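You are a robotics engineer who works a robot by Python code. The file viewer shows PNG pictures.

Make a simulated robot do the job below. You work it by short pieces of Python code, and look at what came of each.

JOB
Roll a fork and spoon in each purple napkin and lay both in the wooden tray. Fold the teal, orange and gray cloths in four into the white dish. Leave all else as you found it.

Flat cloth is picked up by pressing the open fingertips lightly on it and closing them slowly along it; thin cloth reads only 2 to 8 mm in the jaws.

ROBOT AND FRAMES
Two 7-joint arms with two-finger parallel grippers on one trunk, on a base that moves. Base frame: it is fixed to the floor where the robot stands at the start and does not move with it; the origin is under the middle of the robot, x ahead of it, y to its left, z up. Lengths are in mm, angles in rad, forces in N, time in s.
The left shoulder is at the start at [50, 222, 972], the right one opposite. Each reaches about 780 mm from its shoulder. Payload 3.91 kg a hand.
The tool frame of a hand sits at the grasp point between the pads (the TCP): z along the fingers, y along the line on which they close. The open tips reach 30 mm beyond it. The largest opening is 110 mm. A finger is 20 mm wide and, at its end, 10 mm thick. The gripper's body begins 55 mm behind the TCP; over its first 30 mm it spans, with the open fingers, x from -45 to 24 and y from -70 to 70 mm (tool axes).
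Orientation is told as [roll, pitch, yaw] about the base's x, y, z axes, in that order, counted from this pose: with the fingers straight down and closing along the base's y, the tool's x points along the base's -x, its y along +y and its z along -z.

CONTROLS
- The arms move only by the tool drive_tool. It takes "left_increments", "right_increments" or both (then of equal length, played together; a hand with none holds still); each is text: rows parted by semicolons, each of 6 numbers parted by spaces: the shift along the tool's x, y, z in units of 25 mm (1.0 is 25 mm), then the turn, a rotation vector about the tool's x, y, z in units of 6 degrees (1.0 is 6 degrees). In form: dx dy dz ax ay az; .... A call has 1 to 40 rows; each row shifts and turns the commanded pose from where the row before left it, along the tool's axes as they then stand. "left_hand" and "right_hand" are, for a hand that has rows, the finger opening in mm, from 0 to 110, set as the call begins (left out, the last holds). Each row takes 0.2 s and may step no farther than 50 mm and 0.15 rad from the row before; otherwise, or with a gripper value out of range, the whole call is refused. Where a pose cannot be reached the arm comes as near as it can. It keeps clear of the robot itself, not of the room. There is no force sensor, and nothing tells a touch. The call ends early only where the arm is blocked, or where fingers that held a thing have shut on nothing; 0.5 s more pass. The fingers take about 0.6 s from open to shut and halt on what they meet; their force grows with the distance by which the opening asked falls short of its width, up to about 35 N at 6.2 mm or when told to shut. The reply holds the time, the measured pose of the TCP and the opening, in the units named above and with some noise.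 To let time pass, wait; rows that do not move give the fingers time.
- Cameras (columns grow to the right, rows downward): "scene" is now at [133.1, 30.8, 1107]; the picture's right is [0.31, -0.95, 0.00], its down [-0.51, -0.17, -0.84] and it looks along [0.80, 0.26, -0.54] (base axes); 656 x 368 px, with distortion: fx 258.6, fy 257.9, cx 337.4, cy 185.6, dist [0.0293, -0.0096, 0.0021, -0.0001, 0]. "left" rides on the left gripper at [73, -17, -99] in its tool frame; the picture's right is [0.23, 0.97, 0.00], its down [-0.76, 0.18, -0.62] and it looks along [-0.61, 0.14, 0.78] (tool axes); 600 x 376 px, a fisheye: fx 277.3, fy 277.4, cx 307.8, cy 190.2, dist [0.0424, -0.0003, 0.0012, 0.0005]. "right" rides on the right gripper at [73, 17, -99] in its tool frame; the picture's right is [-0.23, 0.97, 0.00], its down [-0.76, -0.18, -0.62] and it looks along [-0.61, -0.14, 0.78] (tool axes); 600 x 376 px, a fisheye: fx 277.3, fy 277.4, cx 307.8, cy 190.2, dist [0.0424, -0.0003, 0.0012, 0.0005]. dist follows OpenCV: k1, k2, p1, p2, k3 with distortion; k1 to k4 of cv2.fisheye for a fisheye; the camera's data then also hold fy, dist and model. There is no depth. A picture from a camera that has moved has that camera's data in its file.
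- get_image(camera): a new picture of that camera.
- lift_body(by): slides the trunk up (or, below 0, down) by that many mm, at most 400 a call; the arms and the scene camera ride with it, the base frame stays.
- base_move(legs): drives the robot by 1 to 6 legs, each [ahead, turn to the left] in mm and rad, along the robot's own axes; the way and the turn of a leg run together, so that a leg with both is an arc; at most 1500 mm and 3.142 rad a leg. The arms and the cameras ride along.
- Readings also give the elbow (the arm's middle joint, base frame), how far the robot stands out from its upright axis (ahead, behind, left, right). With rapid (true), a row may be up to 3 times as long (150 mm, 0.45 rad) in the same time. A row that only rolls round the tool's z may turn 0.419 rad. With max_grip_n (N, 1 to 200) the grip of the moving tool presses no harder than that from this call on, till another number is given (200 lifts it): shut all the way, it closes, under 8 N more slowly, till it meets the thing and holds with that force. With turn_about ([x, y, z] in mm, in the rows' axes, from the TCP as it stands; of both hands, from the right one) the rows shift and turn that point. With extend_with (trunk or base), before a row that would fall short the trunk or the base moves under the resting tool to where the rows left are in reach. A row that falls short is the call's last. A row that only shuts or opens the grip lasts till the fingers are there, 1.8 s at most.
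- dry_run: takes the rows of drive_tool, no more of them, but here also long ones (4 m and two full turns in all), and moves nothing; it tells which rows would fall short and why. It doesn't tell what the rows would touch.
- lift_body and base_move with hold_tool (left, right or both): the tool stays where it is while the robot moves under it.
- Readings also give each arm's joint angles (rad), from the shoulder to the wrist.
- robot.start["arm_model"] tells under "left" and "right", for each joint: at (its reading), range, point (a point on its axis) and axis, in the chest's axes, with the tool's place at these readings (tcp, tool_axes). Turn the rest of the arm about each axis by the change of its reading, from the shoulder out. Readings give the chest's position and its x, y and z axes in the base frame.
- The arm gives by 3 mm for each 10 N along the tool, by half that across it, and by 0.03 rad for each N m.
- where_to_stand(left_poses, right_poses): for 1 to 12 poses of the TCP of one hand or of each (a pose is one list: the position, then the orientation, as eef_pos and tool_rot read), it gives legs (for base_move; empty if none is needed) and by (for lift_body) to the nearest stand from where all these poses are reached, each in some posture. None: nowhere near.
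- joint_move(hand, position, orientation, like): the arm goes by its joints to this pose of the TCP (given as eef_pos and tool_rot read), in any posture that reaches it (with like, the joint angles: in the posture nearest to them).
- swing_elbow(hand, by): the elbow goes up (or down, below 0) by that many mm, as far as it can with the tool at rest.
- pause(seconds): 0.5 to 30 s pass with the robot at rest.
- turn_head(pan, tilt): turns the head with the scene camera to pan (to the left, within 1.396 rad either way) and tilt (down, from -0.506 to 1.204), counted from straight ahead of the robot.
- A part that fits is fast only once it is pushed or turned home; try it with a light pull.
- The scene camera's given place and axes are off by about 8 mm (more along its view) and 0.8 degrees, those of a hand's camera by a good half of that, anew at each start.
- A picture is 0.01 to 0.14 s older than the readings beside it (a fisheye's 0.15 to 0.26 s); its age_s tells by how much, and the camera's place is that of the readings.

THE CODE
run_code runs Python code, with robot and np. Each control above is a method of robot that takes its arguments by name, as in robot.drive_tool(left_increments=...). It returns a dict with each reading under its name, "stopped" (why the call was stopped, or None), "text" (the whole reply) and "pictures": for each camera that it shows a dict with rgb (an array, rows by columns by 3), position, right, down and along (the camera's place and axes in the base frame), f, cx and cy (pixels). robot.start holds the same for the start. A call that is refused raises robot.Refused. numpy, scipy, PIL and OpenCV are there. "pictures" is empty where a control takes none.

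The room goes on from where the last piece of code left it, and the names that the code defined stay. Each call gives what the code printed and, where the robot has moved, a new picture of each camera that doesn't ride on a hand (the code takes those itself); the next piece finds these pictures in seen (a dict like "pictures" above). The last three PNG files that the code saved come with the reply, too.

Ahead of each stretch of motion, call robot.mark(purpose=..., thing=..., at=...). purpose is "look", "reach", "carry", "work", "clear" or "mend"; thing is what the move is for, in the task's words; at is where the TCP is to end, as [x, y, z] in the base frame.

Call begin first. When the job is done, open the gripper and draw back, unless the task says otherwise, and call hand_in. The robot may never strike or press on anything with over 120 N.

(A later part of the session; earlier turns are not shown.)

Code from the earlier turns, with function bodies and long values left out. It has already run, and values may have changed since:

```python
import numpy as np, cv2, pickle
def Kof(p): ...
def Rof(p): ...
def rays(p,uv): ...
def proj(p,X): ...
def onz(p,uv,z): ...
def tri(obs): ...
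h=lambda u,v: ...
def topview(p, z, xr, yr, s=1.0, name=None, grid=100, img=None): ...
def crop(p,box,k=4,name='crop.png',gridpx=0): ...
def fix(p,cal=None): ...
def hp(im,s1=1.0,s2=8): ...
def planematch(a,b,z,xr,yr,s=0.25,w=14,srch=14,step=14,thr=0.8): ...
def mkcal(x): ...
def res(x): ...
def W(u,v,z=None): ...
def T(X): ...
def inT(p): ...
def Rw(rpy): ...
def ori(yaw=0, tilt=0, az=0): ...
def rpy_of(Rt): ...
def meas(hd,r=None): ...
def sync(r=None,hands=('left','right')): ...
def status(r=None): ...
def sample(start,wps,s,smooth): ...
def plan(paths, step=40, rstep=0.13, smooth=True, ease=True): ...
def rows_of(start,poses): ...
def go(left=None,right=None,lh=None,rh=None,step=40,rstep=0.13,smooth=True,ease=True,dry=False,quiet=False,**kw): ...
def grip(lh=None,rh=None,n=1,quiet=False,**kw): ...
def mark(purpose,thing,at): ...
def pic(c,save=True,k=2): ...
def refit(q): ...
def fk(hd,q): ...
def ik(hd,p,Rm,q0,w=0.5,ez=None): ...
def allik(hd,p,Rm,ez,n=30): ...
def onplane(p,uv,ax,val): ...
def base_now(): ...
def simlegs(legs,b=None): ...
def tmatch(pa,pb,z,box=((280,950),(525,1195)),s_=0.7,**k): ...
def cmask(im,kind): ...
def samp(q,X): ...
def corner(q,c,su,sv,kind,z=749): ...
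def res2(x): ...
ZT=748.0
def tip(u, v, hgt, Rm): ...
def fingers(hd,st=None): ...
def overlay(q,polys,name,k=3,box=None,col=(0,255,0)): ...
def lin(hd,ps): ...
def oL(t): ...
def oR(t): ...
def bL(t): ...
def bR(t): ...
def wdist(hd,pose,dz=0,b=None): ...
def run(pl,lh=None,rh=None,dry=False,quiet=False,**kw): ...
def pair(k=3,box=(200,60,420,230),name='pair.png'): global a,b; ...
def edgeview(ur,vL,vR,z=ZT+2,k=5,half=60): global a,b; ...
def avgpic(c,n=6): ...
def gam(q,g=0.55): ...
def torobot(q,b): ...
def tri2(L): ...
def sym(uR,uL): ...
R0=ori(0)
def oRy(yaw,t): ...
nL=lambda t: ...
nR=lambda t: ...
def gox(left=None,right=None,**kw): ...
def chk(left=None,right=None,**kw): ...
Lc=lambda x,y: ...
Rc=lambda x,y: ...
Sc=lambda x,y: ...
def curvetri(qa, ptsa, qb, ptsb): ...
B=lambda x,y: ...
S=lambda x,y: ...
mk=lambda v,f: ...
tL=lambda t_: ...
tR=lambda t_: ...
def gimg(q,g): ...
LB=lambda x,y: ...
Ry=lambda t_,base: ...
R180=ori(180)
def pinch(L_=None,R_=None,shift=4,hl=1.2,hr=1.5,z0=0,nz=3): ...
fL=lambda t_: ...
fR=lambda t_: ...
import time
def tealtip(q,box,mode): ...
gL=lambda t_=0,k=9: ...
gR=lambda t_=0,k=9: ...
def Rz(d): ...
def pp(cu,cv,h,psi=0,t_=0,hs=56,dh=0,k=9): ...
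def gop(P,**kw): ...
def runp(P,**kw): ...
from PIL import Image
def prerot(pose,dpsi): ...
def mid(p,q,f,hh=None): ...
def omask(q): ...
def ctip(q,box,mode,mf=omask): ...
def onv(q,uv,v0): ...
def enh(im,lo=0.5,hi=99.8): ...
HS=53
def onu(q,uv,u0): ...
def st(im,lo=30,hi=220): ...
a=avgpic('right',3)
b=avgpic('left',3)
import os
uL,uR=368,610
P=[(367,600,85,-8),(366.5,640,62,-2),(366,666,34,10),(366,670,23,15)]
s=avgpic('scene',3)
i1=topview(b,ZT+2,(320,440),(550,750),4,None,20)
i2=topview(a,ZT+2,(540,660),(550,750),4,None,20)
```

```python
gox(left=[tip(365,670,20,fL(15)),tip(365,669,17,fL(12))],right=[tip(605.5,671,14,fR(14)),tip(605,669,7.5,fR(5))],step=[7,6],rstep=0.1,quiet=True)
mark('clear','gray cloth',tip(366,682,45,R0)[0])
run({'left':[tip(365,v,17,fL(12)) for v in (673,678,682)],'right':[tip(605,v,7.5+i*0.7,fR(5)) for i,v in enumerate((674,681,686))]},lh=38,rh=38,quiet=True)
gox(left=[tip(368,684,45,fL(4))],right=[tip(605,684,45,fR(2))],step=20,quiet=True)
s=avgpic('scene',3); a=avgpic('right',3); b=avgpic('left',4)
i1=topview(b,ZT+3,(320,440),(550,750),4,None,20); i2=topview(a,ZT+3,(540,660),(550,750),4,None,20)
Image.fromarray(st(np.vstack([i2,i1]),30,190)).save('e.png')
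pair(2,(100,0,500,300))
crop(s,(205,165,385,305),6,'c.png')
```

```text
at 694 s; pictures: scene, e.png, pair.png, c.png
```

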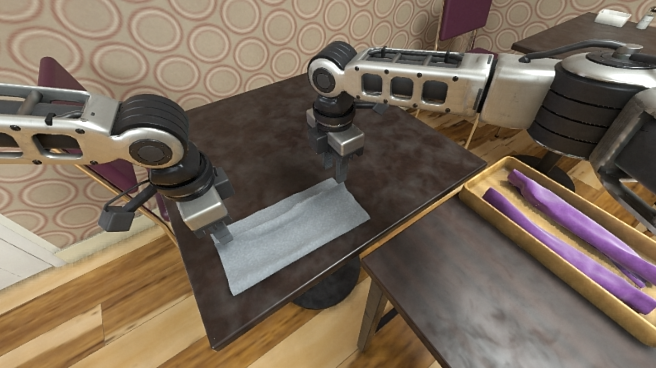

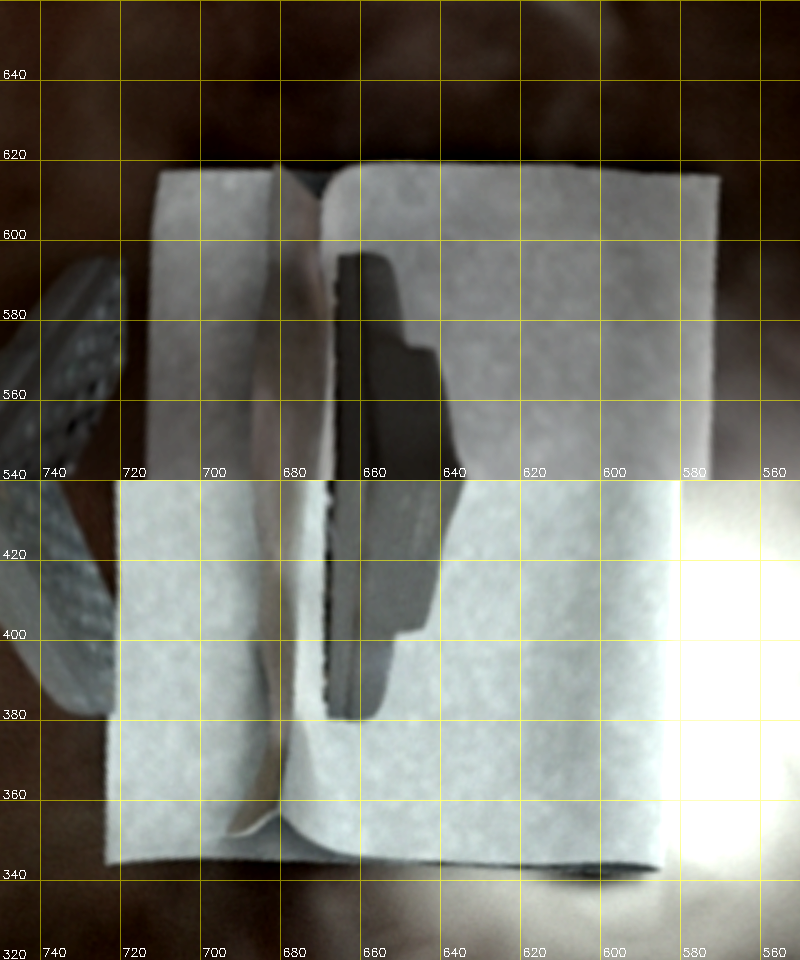

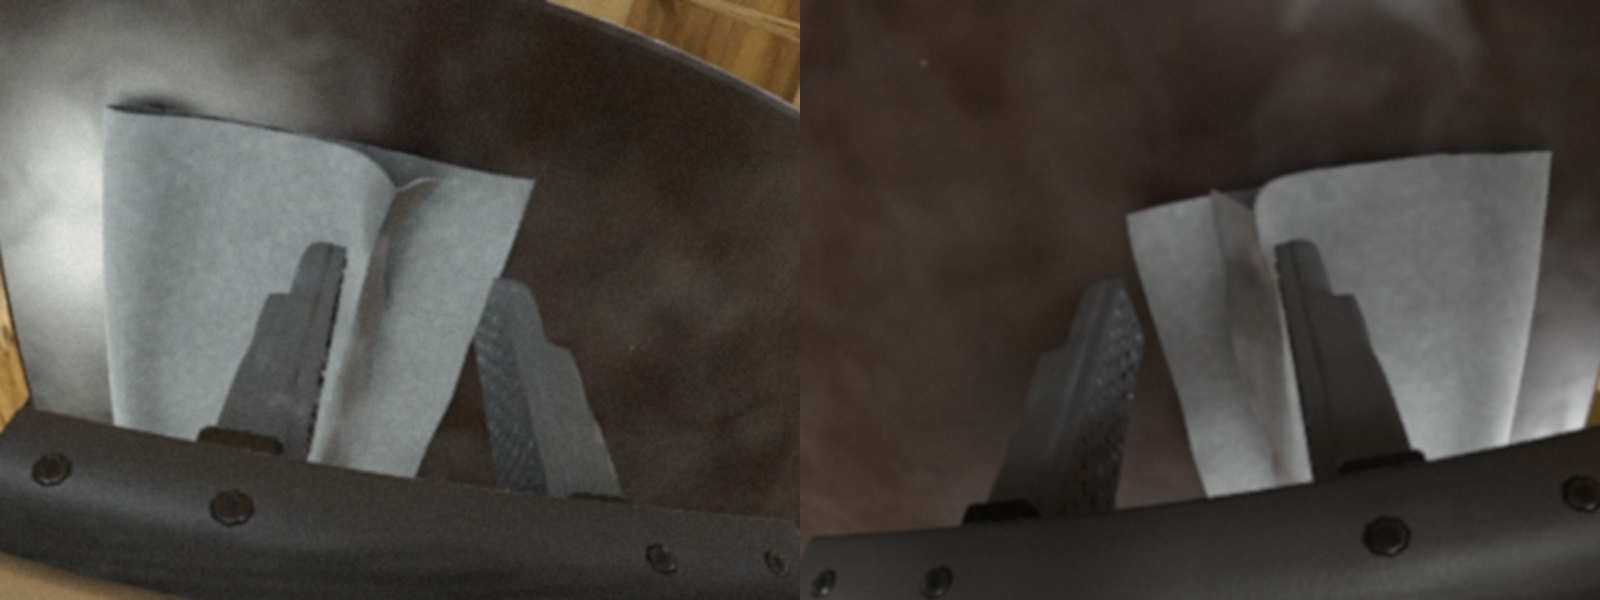

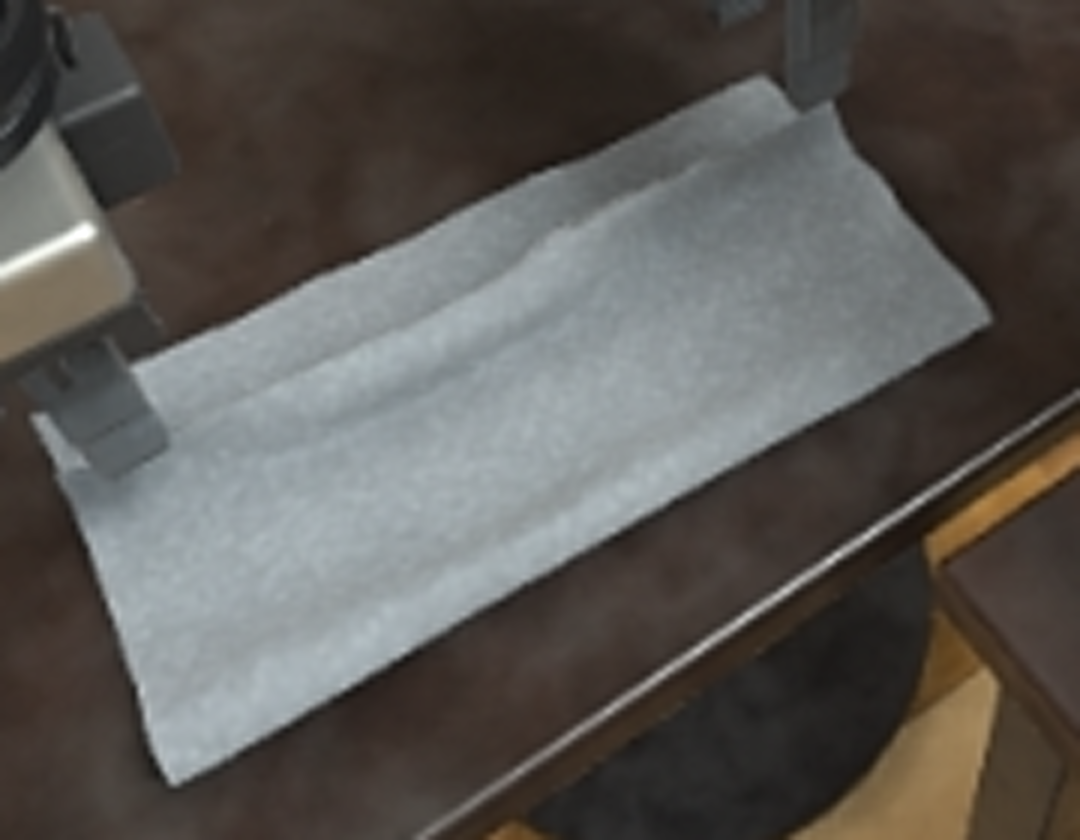

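```python
mark('mend','gray cloth: flatten the standing hem',tip(365,680,4,R0)[0])
cL,cR=665,659
P=[(15,26),(14,15),(7,8),(0,4.0)]
gox(left=[tip(365,cL+d,h,R0) for d,h in P],right=[tip(603,cR+d,h+0.2,R180) for d,h in P],step=[14,10,7,5],lh=30,rh=30)
a=avgpic('right',3); b=avgpic('left',4)
Image.fromarray(st(np.hstack([crop(b,(200,40,420,240),4,'pair.png',20),crop(a,(200,40,420,240),4,'pair.png',20)]),20,200)).save('pair.png')
```

```text
left T [365.4 665.6 782.5] err [0.4 0.6 0.5] [-0.1 -0.   0. ] open 29.8 q [ 1.67  0.91 -2.12  2.15  1.36 -1.15  0.31] elb [ 111.  728. 1094.]
right T [602.9 659.1 782.9] err [-0.1  0.1  0.7] [-0.1 -0.1  0. ] open 29.6 q [ 1.37  0.14 -1.65  1.27  1.4  -1.41 -1.03] elb [ 730.  405. 1022.]
t 695.5 base T [333.9 271.3] 54.3 chest z 1084.0 stopped None
at 696 s; pictures: scene, pair.png
```

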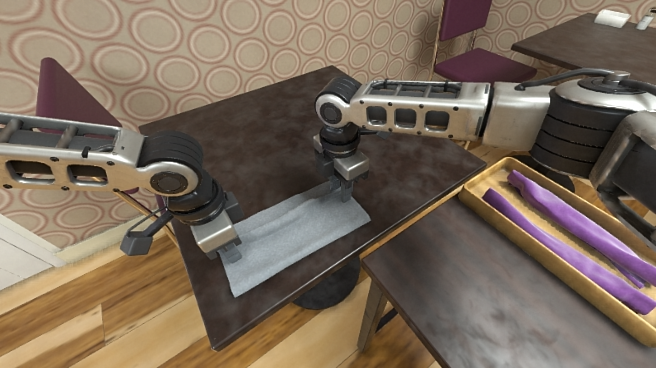

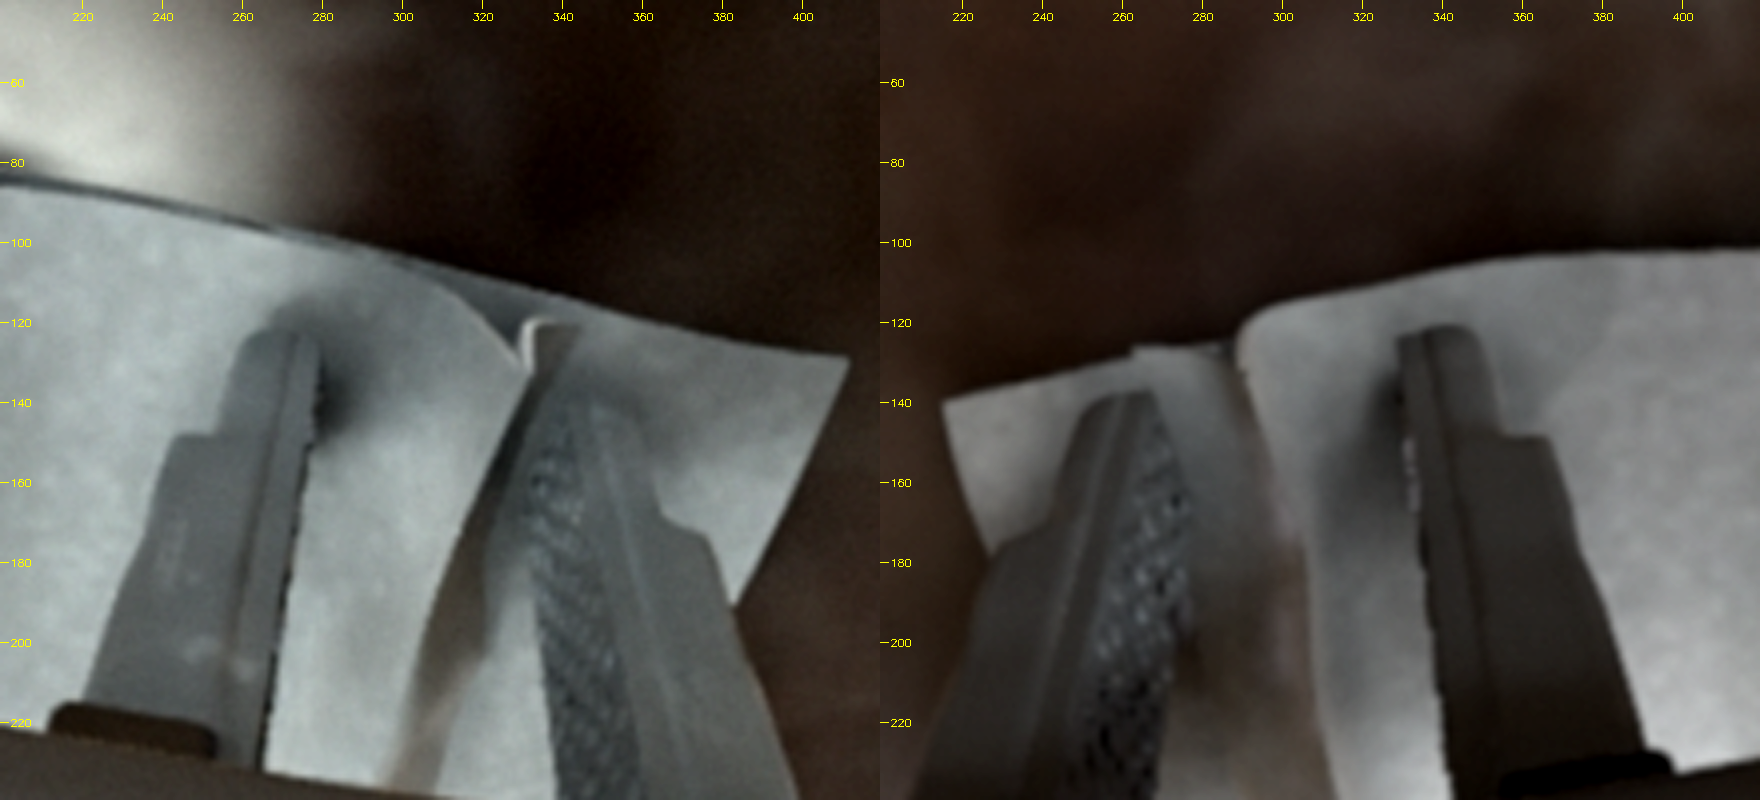

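```python
gox(left=[tip(364,665,12,R0),tip(363,658,11,R0),tip(363,656,3.8,R0)],step=[7,7,5],quiet=True)
b=avgpic('left',4)
Image.fromarray(st(crop(b,(200,40,440,240),4,'pair.png',20),20,200)).save('pair.png')
```

```text
at 697 s; pictures: scene, pair.png
```

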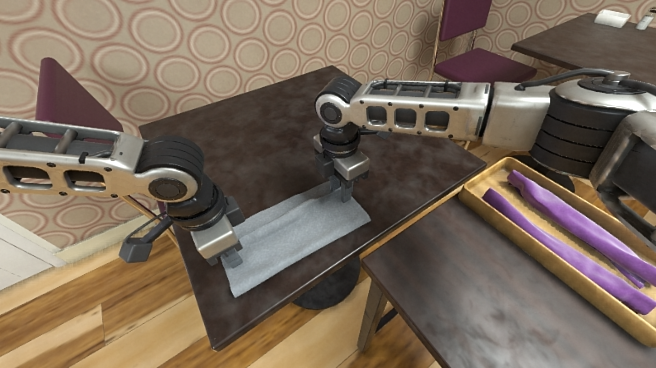

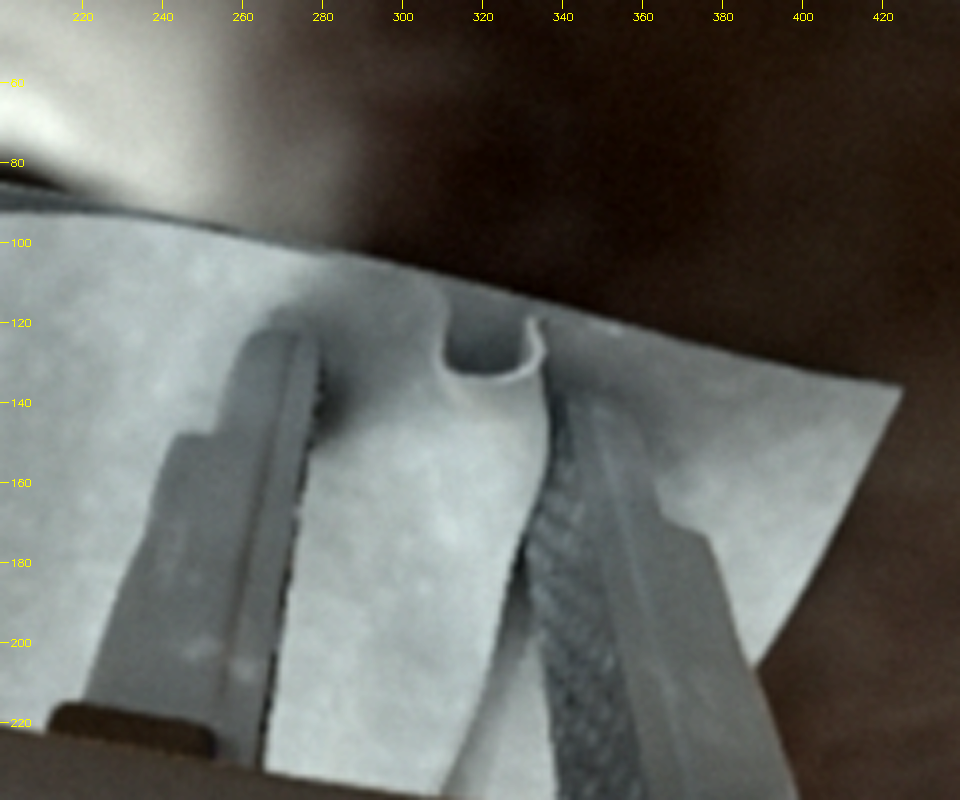

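```python
run({'left':[tip(363,v,h,R0) for v,h in ((661,5),(666,7))],'right':[tip(603,v,4.2,R180) for v in (664,666)]},lh=42,rh=44,quiet=True)
run({'left':[tip(363,v,h,R0) for v,h in ((669,14),(672,26))],'right':[tip(603,v,4.2,R180) for v in (671,673)]},rh=58,quiet=True)
a=avgpic('right',3); b=avgpic('left',4)
Image.fromarray(st(np.hstack([crop(b,(200,40,420,240),4,'pair.png',20),crop(a,(180,40,400,240),4,'pair.png',20)]),20,200)).save('pair.png')
```

```text
at 699 s; pictures: scene, pair.png
```

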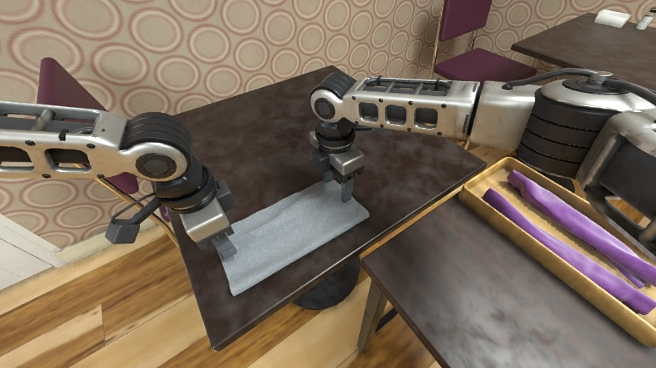

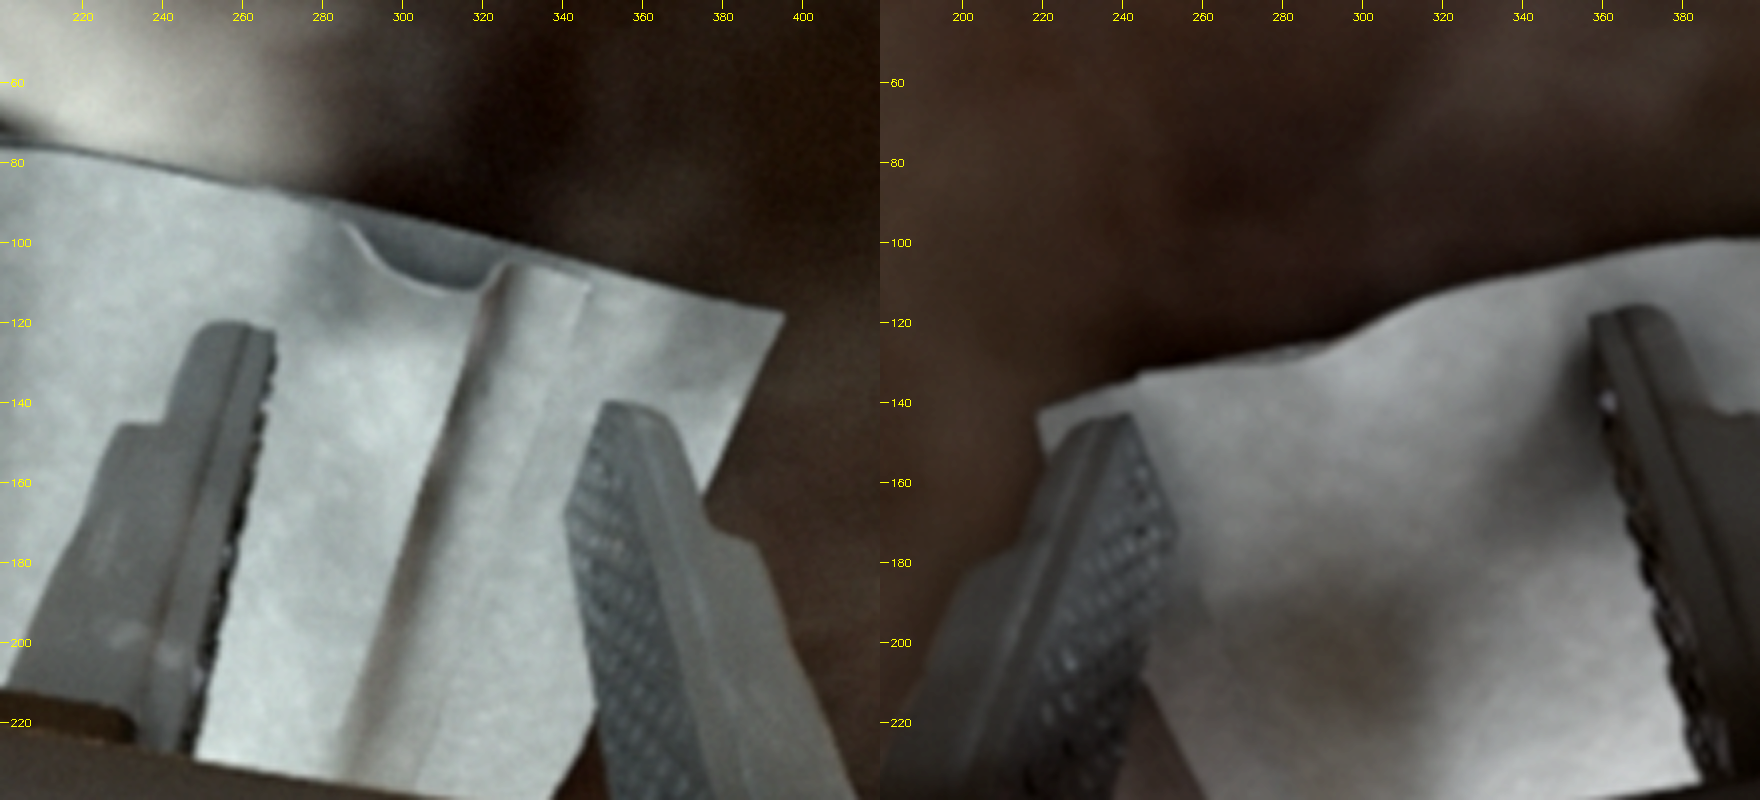

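```python
mark('reach','gray cloth: short end',tip(590,703,3,gL())[0])
gox(left=[tip(380,680,50,ori(-6)),tip(455,705,70,ori(-45,4,-90)),tip(560,728,60,ori(-82,9,-90)),tip(589,706,30,gL())],right=[tip(603,672,35,R180),tip(612,615,60,ori(135,4,90)),tip(596,585,55,ori(98,9,90)),tip(589,589,30,gR())],step=[20,40,40,25],rstep=0.145)
s=avgpic('scene',3); a=avgpic('right',4); b=avgpic('left',5)
Image.fromarray(st(topview(s,ZT+4,(300,700),(520,780),2.5,None,50),30,200)).save('top.png')
i1=topview(b,ZT+3,(530,650),(650,750),6,None,10); i2=topview(a,ZT+4,(530,650),(550,650),6,None,10)
Image.fromarray(np.hstack([i1,i2])).save('e.png')
pair(3,(160,20,440,240))
```

```text
left T [589.3 710.2 807.8] err [ 0.3 -0.5  0.2] [ 0.1 -0.1 -0.1] open 41.8 q [ 1.52  0.23 -1.81  1.14  1.79 -1.33 -1.66] elb [ 310.  706. 1065.]
right T [588.5 584.3 807.2] err [-0.5 -0.  -0.4] [-0.1  0.1 -0.1] open 57.4 q [ 1.3   0.42 -1.57  1.84  1.19 -1.43  0.82] elb [ 784.  342. 1010.]
t 702.0 base T [333.9 271.3] 54.3 chest z 1083.9 stopped None
at 702 s; pictures: scene, top.png, e.png, pair.png
```

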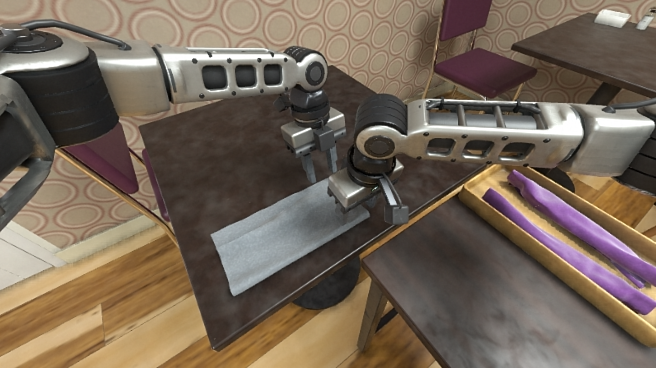

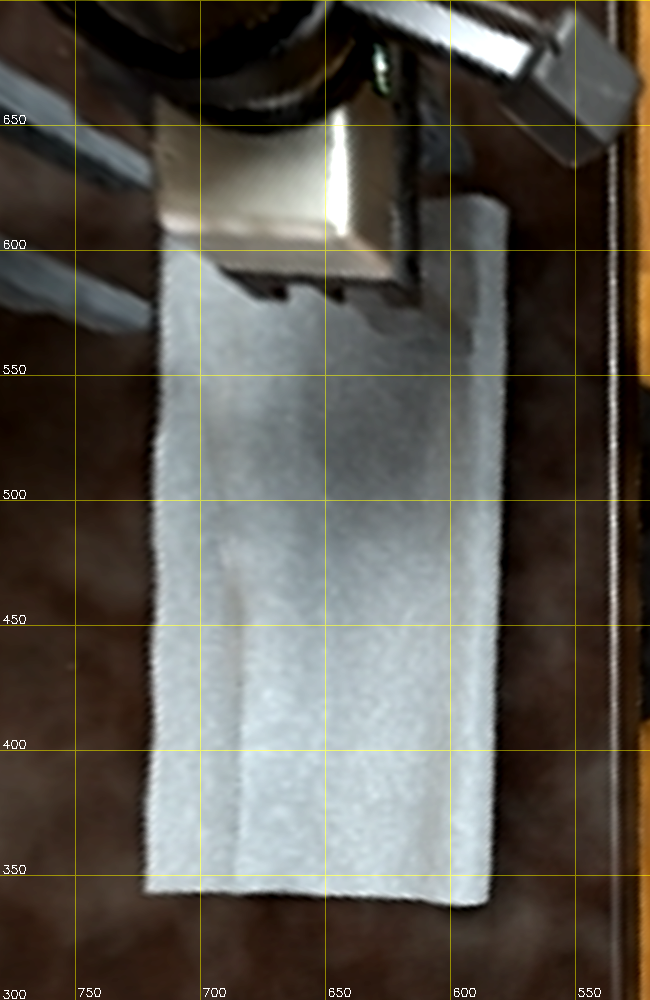

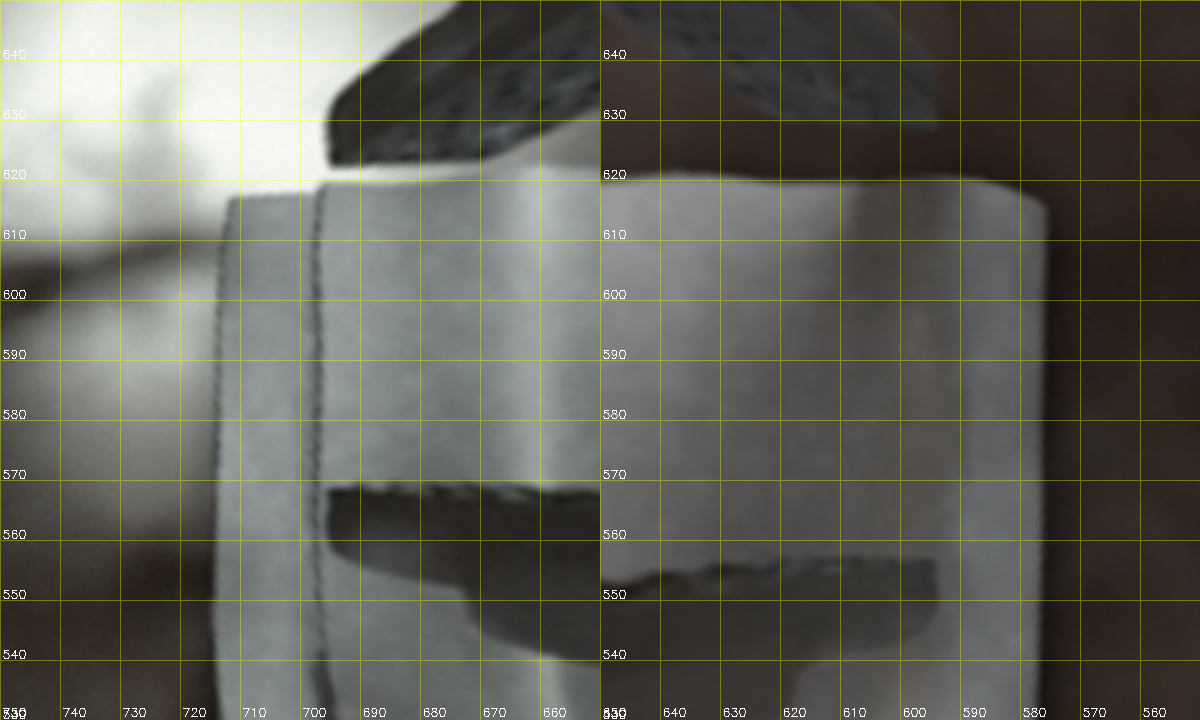

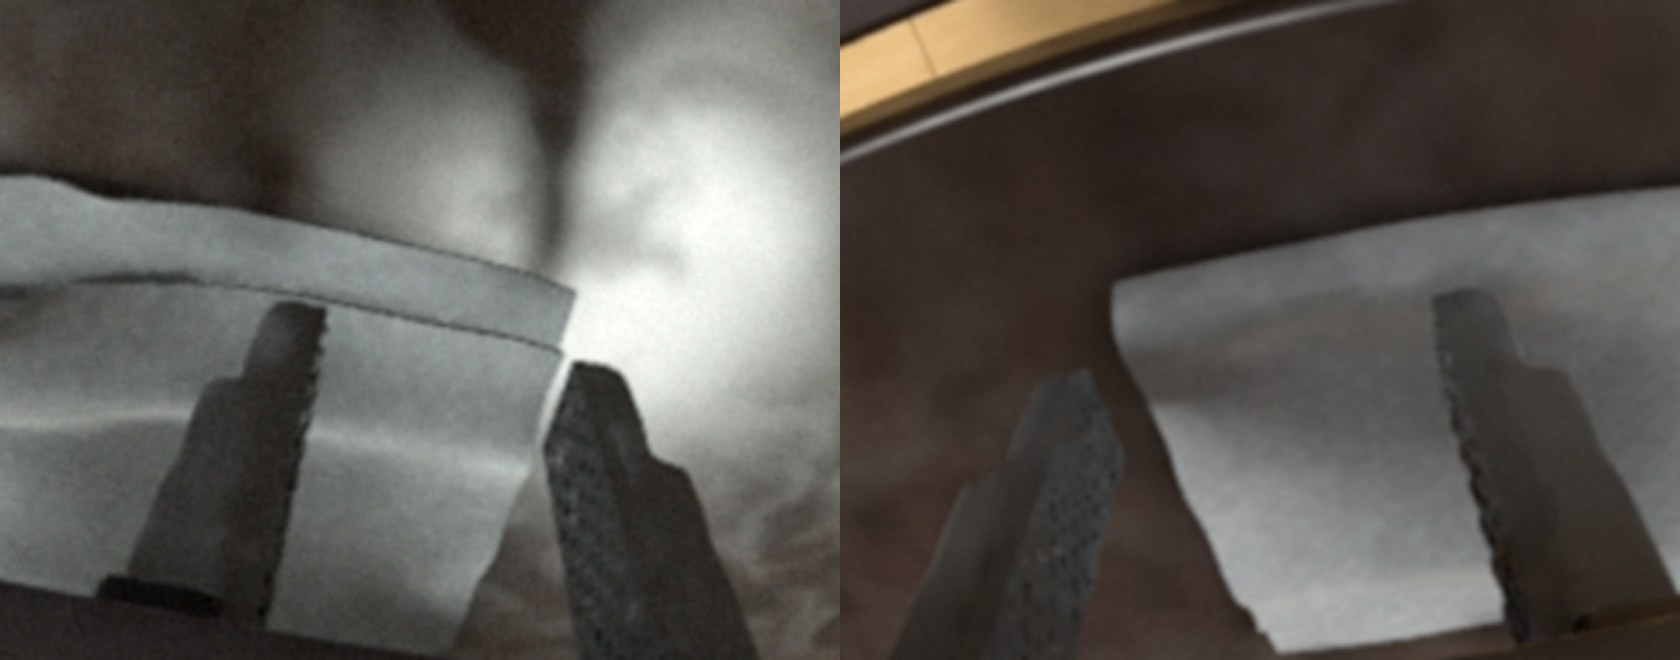

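```python
gox(left=[tip(587.5,698,16,gL())],right=[tip(588,592,18,gR())],step=14,lh=36,rh=36,quiet=True)
pinch(L_=(587.5,698,gL(),(-1,0)),R_=(588,592,gR(),(-1,0)),hl=2.0,hr=3.0,shift=2,nz=4)
pair(3,(180,20,440,240))
```

```text
left err [-0.1  0.4  2.5]
right err [-0.  -0.2  2.6]
left T [586.  702.1 782.2] err [ 0.5 -0.6  2.6] [ 0.  -0.5  0. ] open 5.0 q [ 1.49  0.23 -1.85  1.16  1.78 -1.27 -1.64] elb [ 309.  706. 1054.]
right T [586.8 587.8 783.2] err [0.8 0.5 2.6] [ 0.2 -0.  -0.3] open 2.7 q [ 1.26  0.4  -1.59  1.8   1.14 -1.39  0.82] elb [779. 344. 997.]
t 707.9 base T [333.9 271.3] 54.3 chest z 1083.2 stopped None
at 708 s; pictures: scene, pair.png
```

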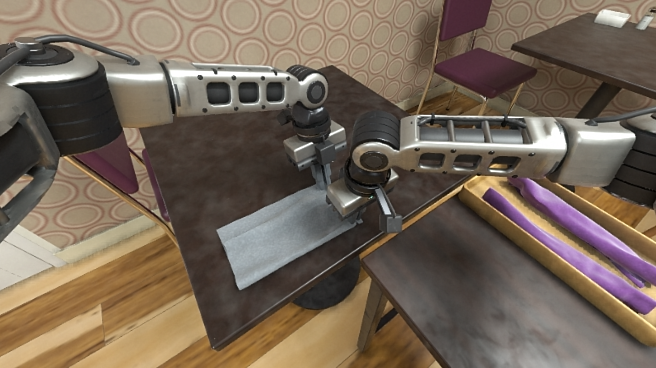

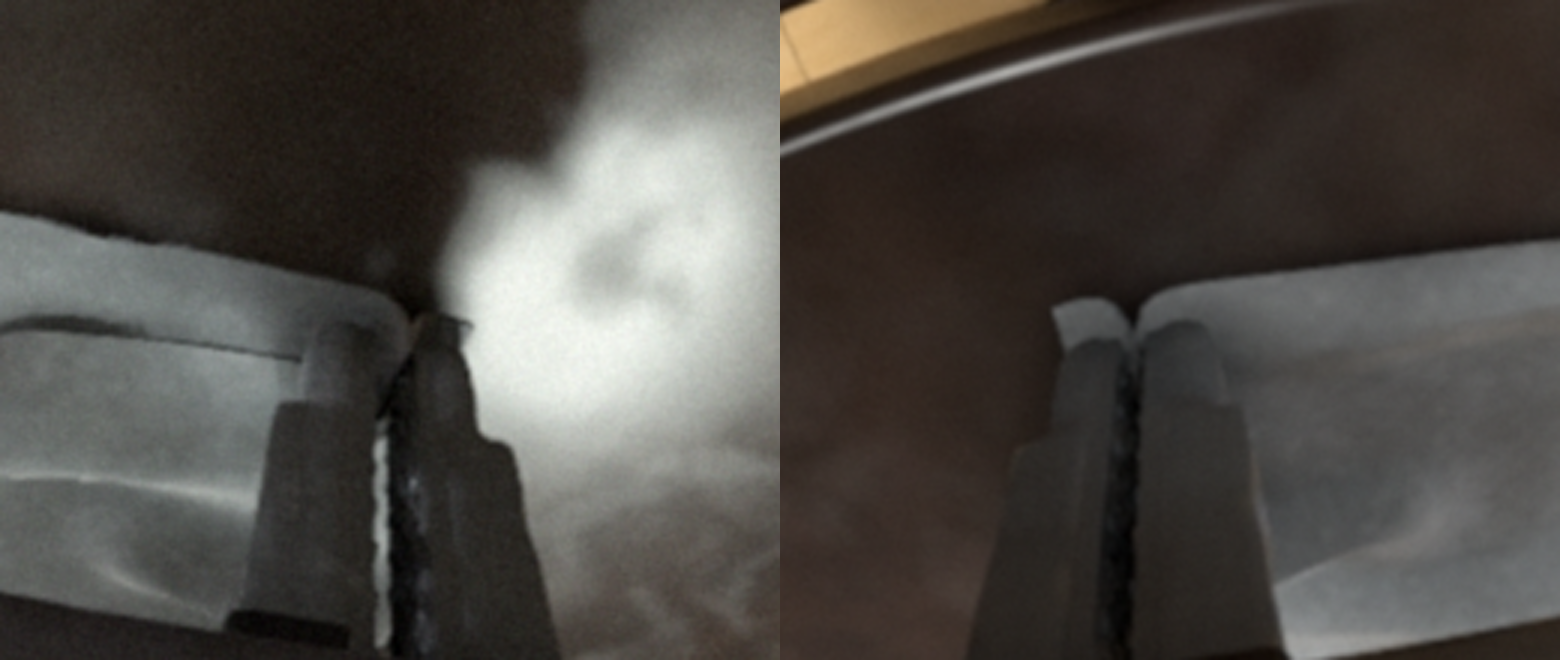

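```python
mark('carry','gray cloth: second fold into the white dish',tip(862,96,45,gL())[0])
gop([(586,645,25,0,0,HS),(571,643,110,0,0,HS),(552,639,215,4,4,HS),(553,629,285,20,10,HS),(570,615,315,38,14,HS),(580,608,322,54,16,HS)],step=[12,26,32,32,32,32],rstep=0.1,lh=0,rh=0,max_grip_n=18)
time.sleep(1.5)
s=avgpic('scene',4)
crop(s,(240,0,440,230),4.5,'c.png',20)
pair(2,(100,0,500,300))
```

```text
left T [ 528.4  635.  1098.3] err [-0.1 -0.3 -0.2] [ 0.2 -0.1  0.3] open 4.2 q [ 2.23  0.52 -1.69  1.82  1.95 -1.41 -0.3 ] elb [ 198.  688. 1246.]
right T [ 621.7  567.1 1098.1] err [-0.1 -0.4 -0.4] [ 0.1  0.  -0.1] open 2.4 q [ 1.9   0.53 -1.29  1.84  1.73 -1.7  -0.21] elb [ 797.  309. 1175.]
t 712.1 base T [333.9 271.3] 54.3 chest z 1083.2 stopped None
at 714 s; pictures: scene, c.png, pair.png
```

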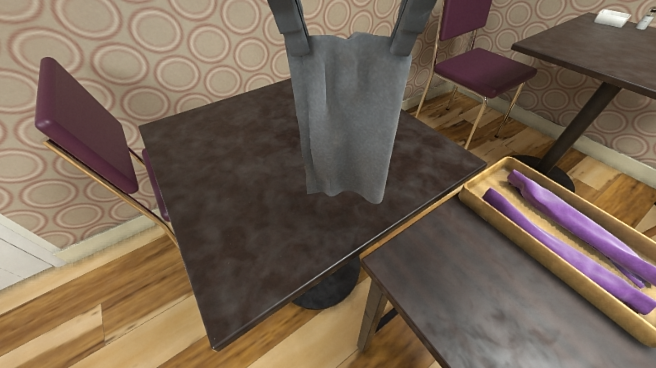

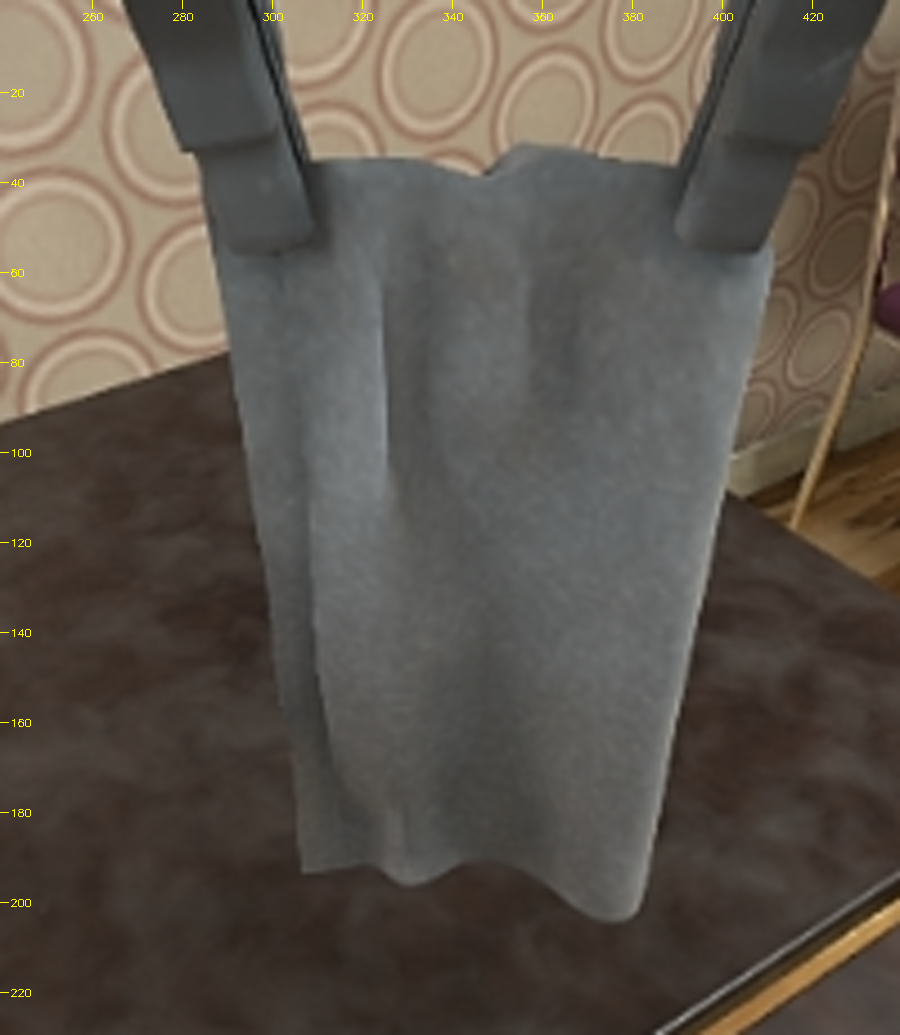

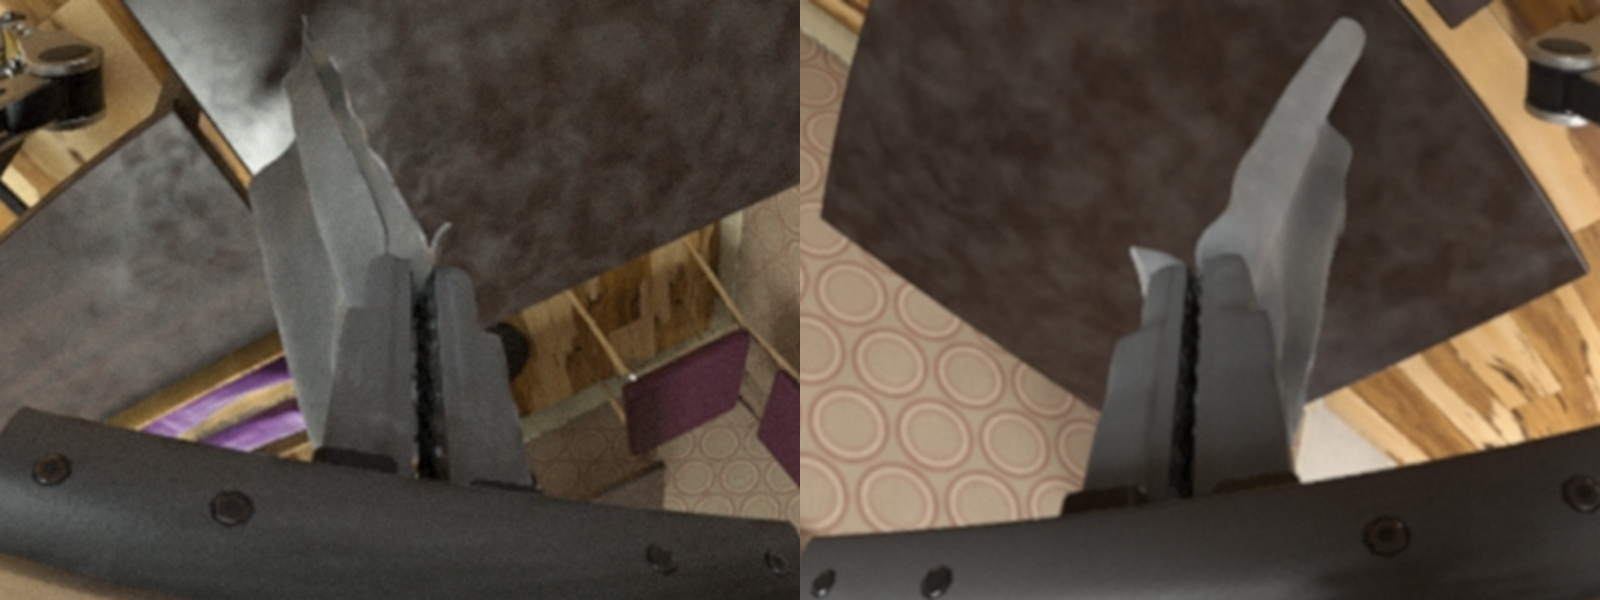

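```python
print(tri([(s,(306.5,193.3)),(b,(252.3,8))]),tri([(s,(379,203.5)),(a,(375,9))]))
r=robot.base_move(legs=[[0,np.radians(-15)-base_now()[2]]]); sync(r); status()
s=avgpic('scene',3)
topview(s,786,(700,1000),(-150,200),2.5,'top.png',50)
```

```text
(array([519.1, 641. , 830.6]), [1.8, 1.8]) (array([612.5, 553.7, 820.7]), [1.0, 1.0])
left T [ 746.3  221.9 1098. ] err [0. 0. 0.] [0. 0. 0.] open 4.2 q [ 2.22  0.52 -1.68  1.82  1.95 -1.42 -0.32] elb [ 675.  549. 1244.]
right T [ 716.5  110.4 1097.8] err [0. 0. 0.] [0. 0. 0.] open 2.4 q [ 1.9   0.52 -1.29  1.84  1.73 -1.71 -0.21] elb [ 541. -148. 1175.]
t 717.3 base T [333.6 267.1] -14.0 chest z 1083.2 stopped None
at 717 s; pictures: scene, top.png
```

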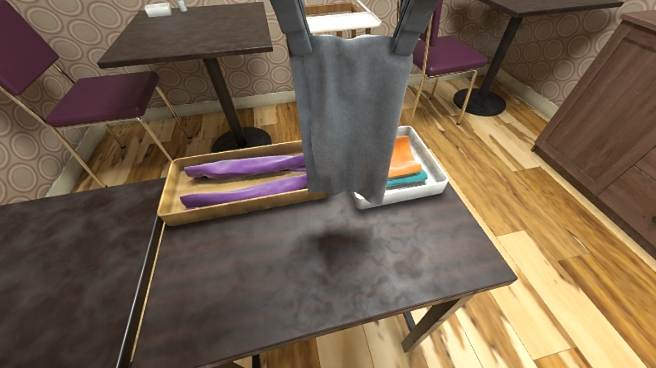

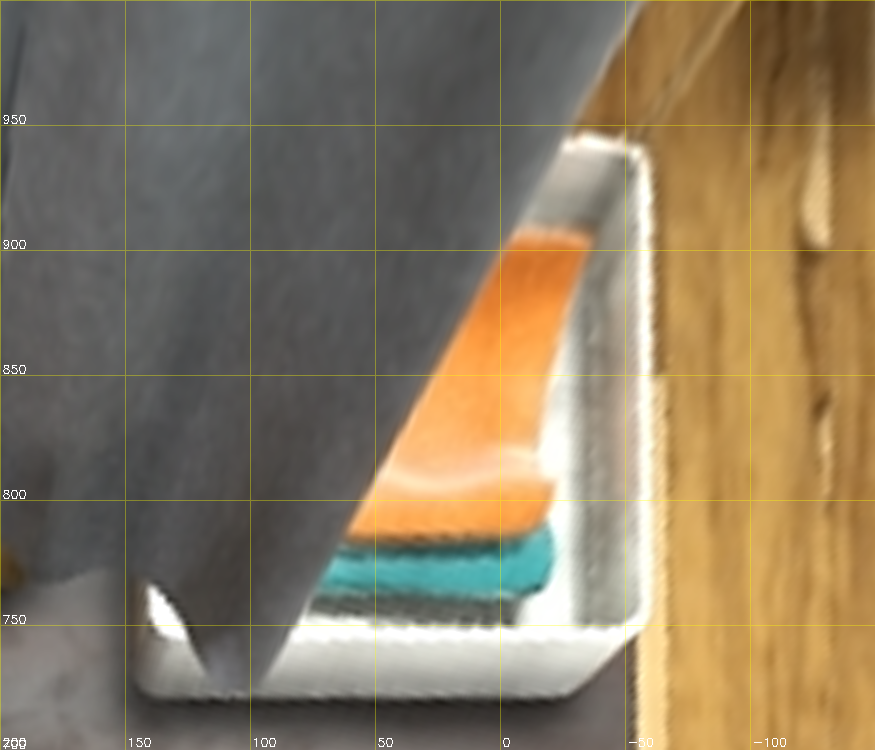

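```python
gop([(830,88,320,-7,18,HS),(908,42,308,0,22,HS)],step=[30,20],rstep=0.1)
time.sleep(2.0)
s=avgpic('scene',5); a=avgpic('right',3); b=avgpic('left',3)
crop(s,(335,105,445,205),10,'c.png',10)
Image.fromarray(np.hstack([crop(b,(160,0,370,170),4.3,'pair.png',20),crop(a,(260,0,470,170),4.3,'pair.png',20)])).save('pair.png')
Image.fromarray(np.hstack([topview(q,782,(740,980),(-80,160),2.6,None,20) for q in(b,a)])).save('e.png')
```

```text
left T [ 896.4   99.3 1083.3] err [-0.5 -0.4 -0.2] [-0.1 -0.  -0.1] open 4.2 q [ 2.03 -0.03 -1.78  0.87  1.78 -1.39 -0.46] elb [ 689.  380. 1210.]
right T [ 896.3  -16.3 1083.3] err [-0.6 -0.6 -0.2] [-0.1 -0.   0. ] open 2.4 q [ 1.77  0.4  -1.29  0.99  1.55 -1.56 -1.24] elb [ 571. -121. 1146.]
t 720.2 base T [333.6 267.1] -14.0 chest z 1083.5 stopped None
at 721 s; pictures: scene, c.png, pair.png, e.png
```

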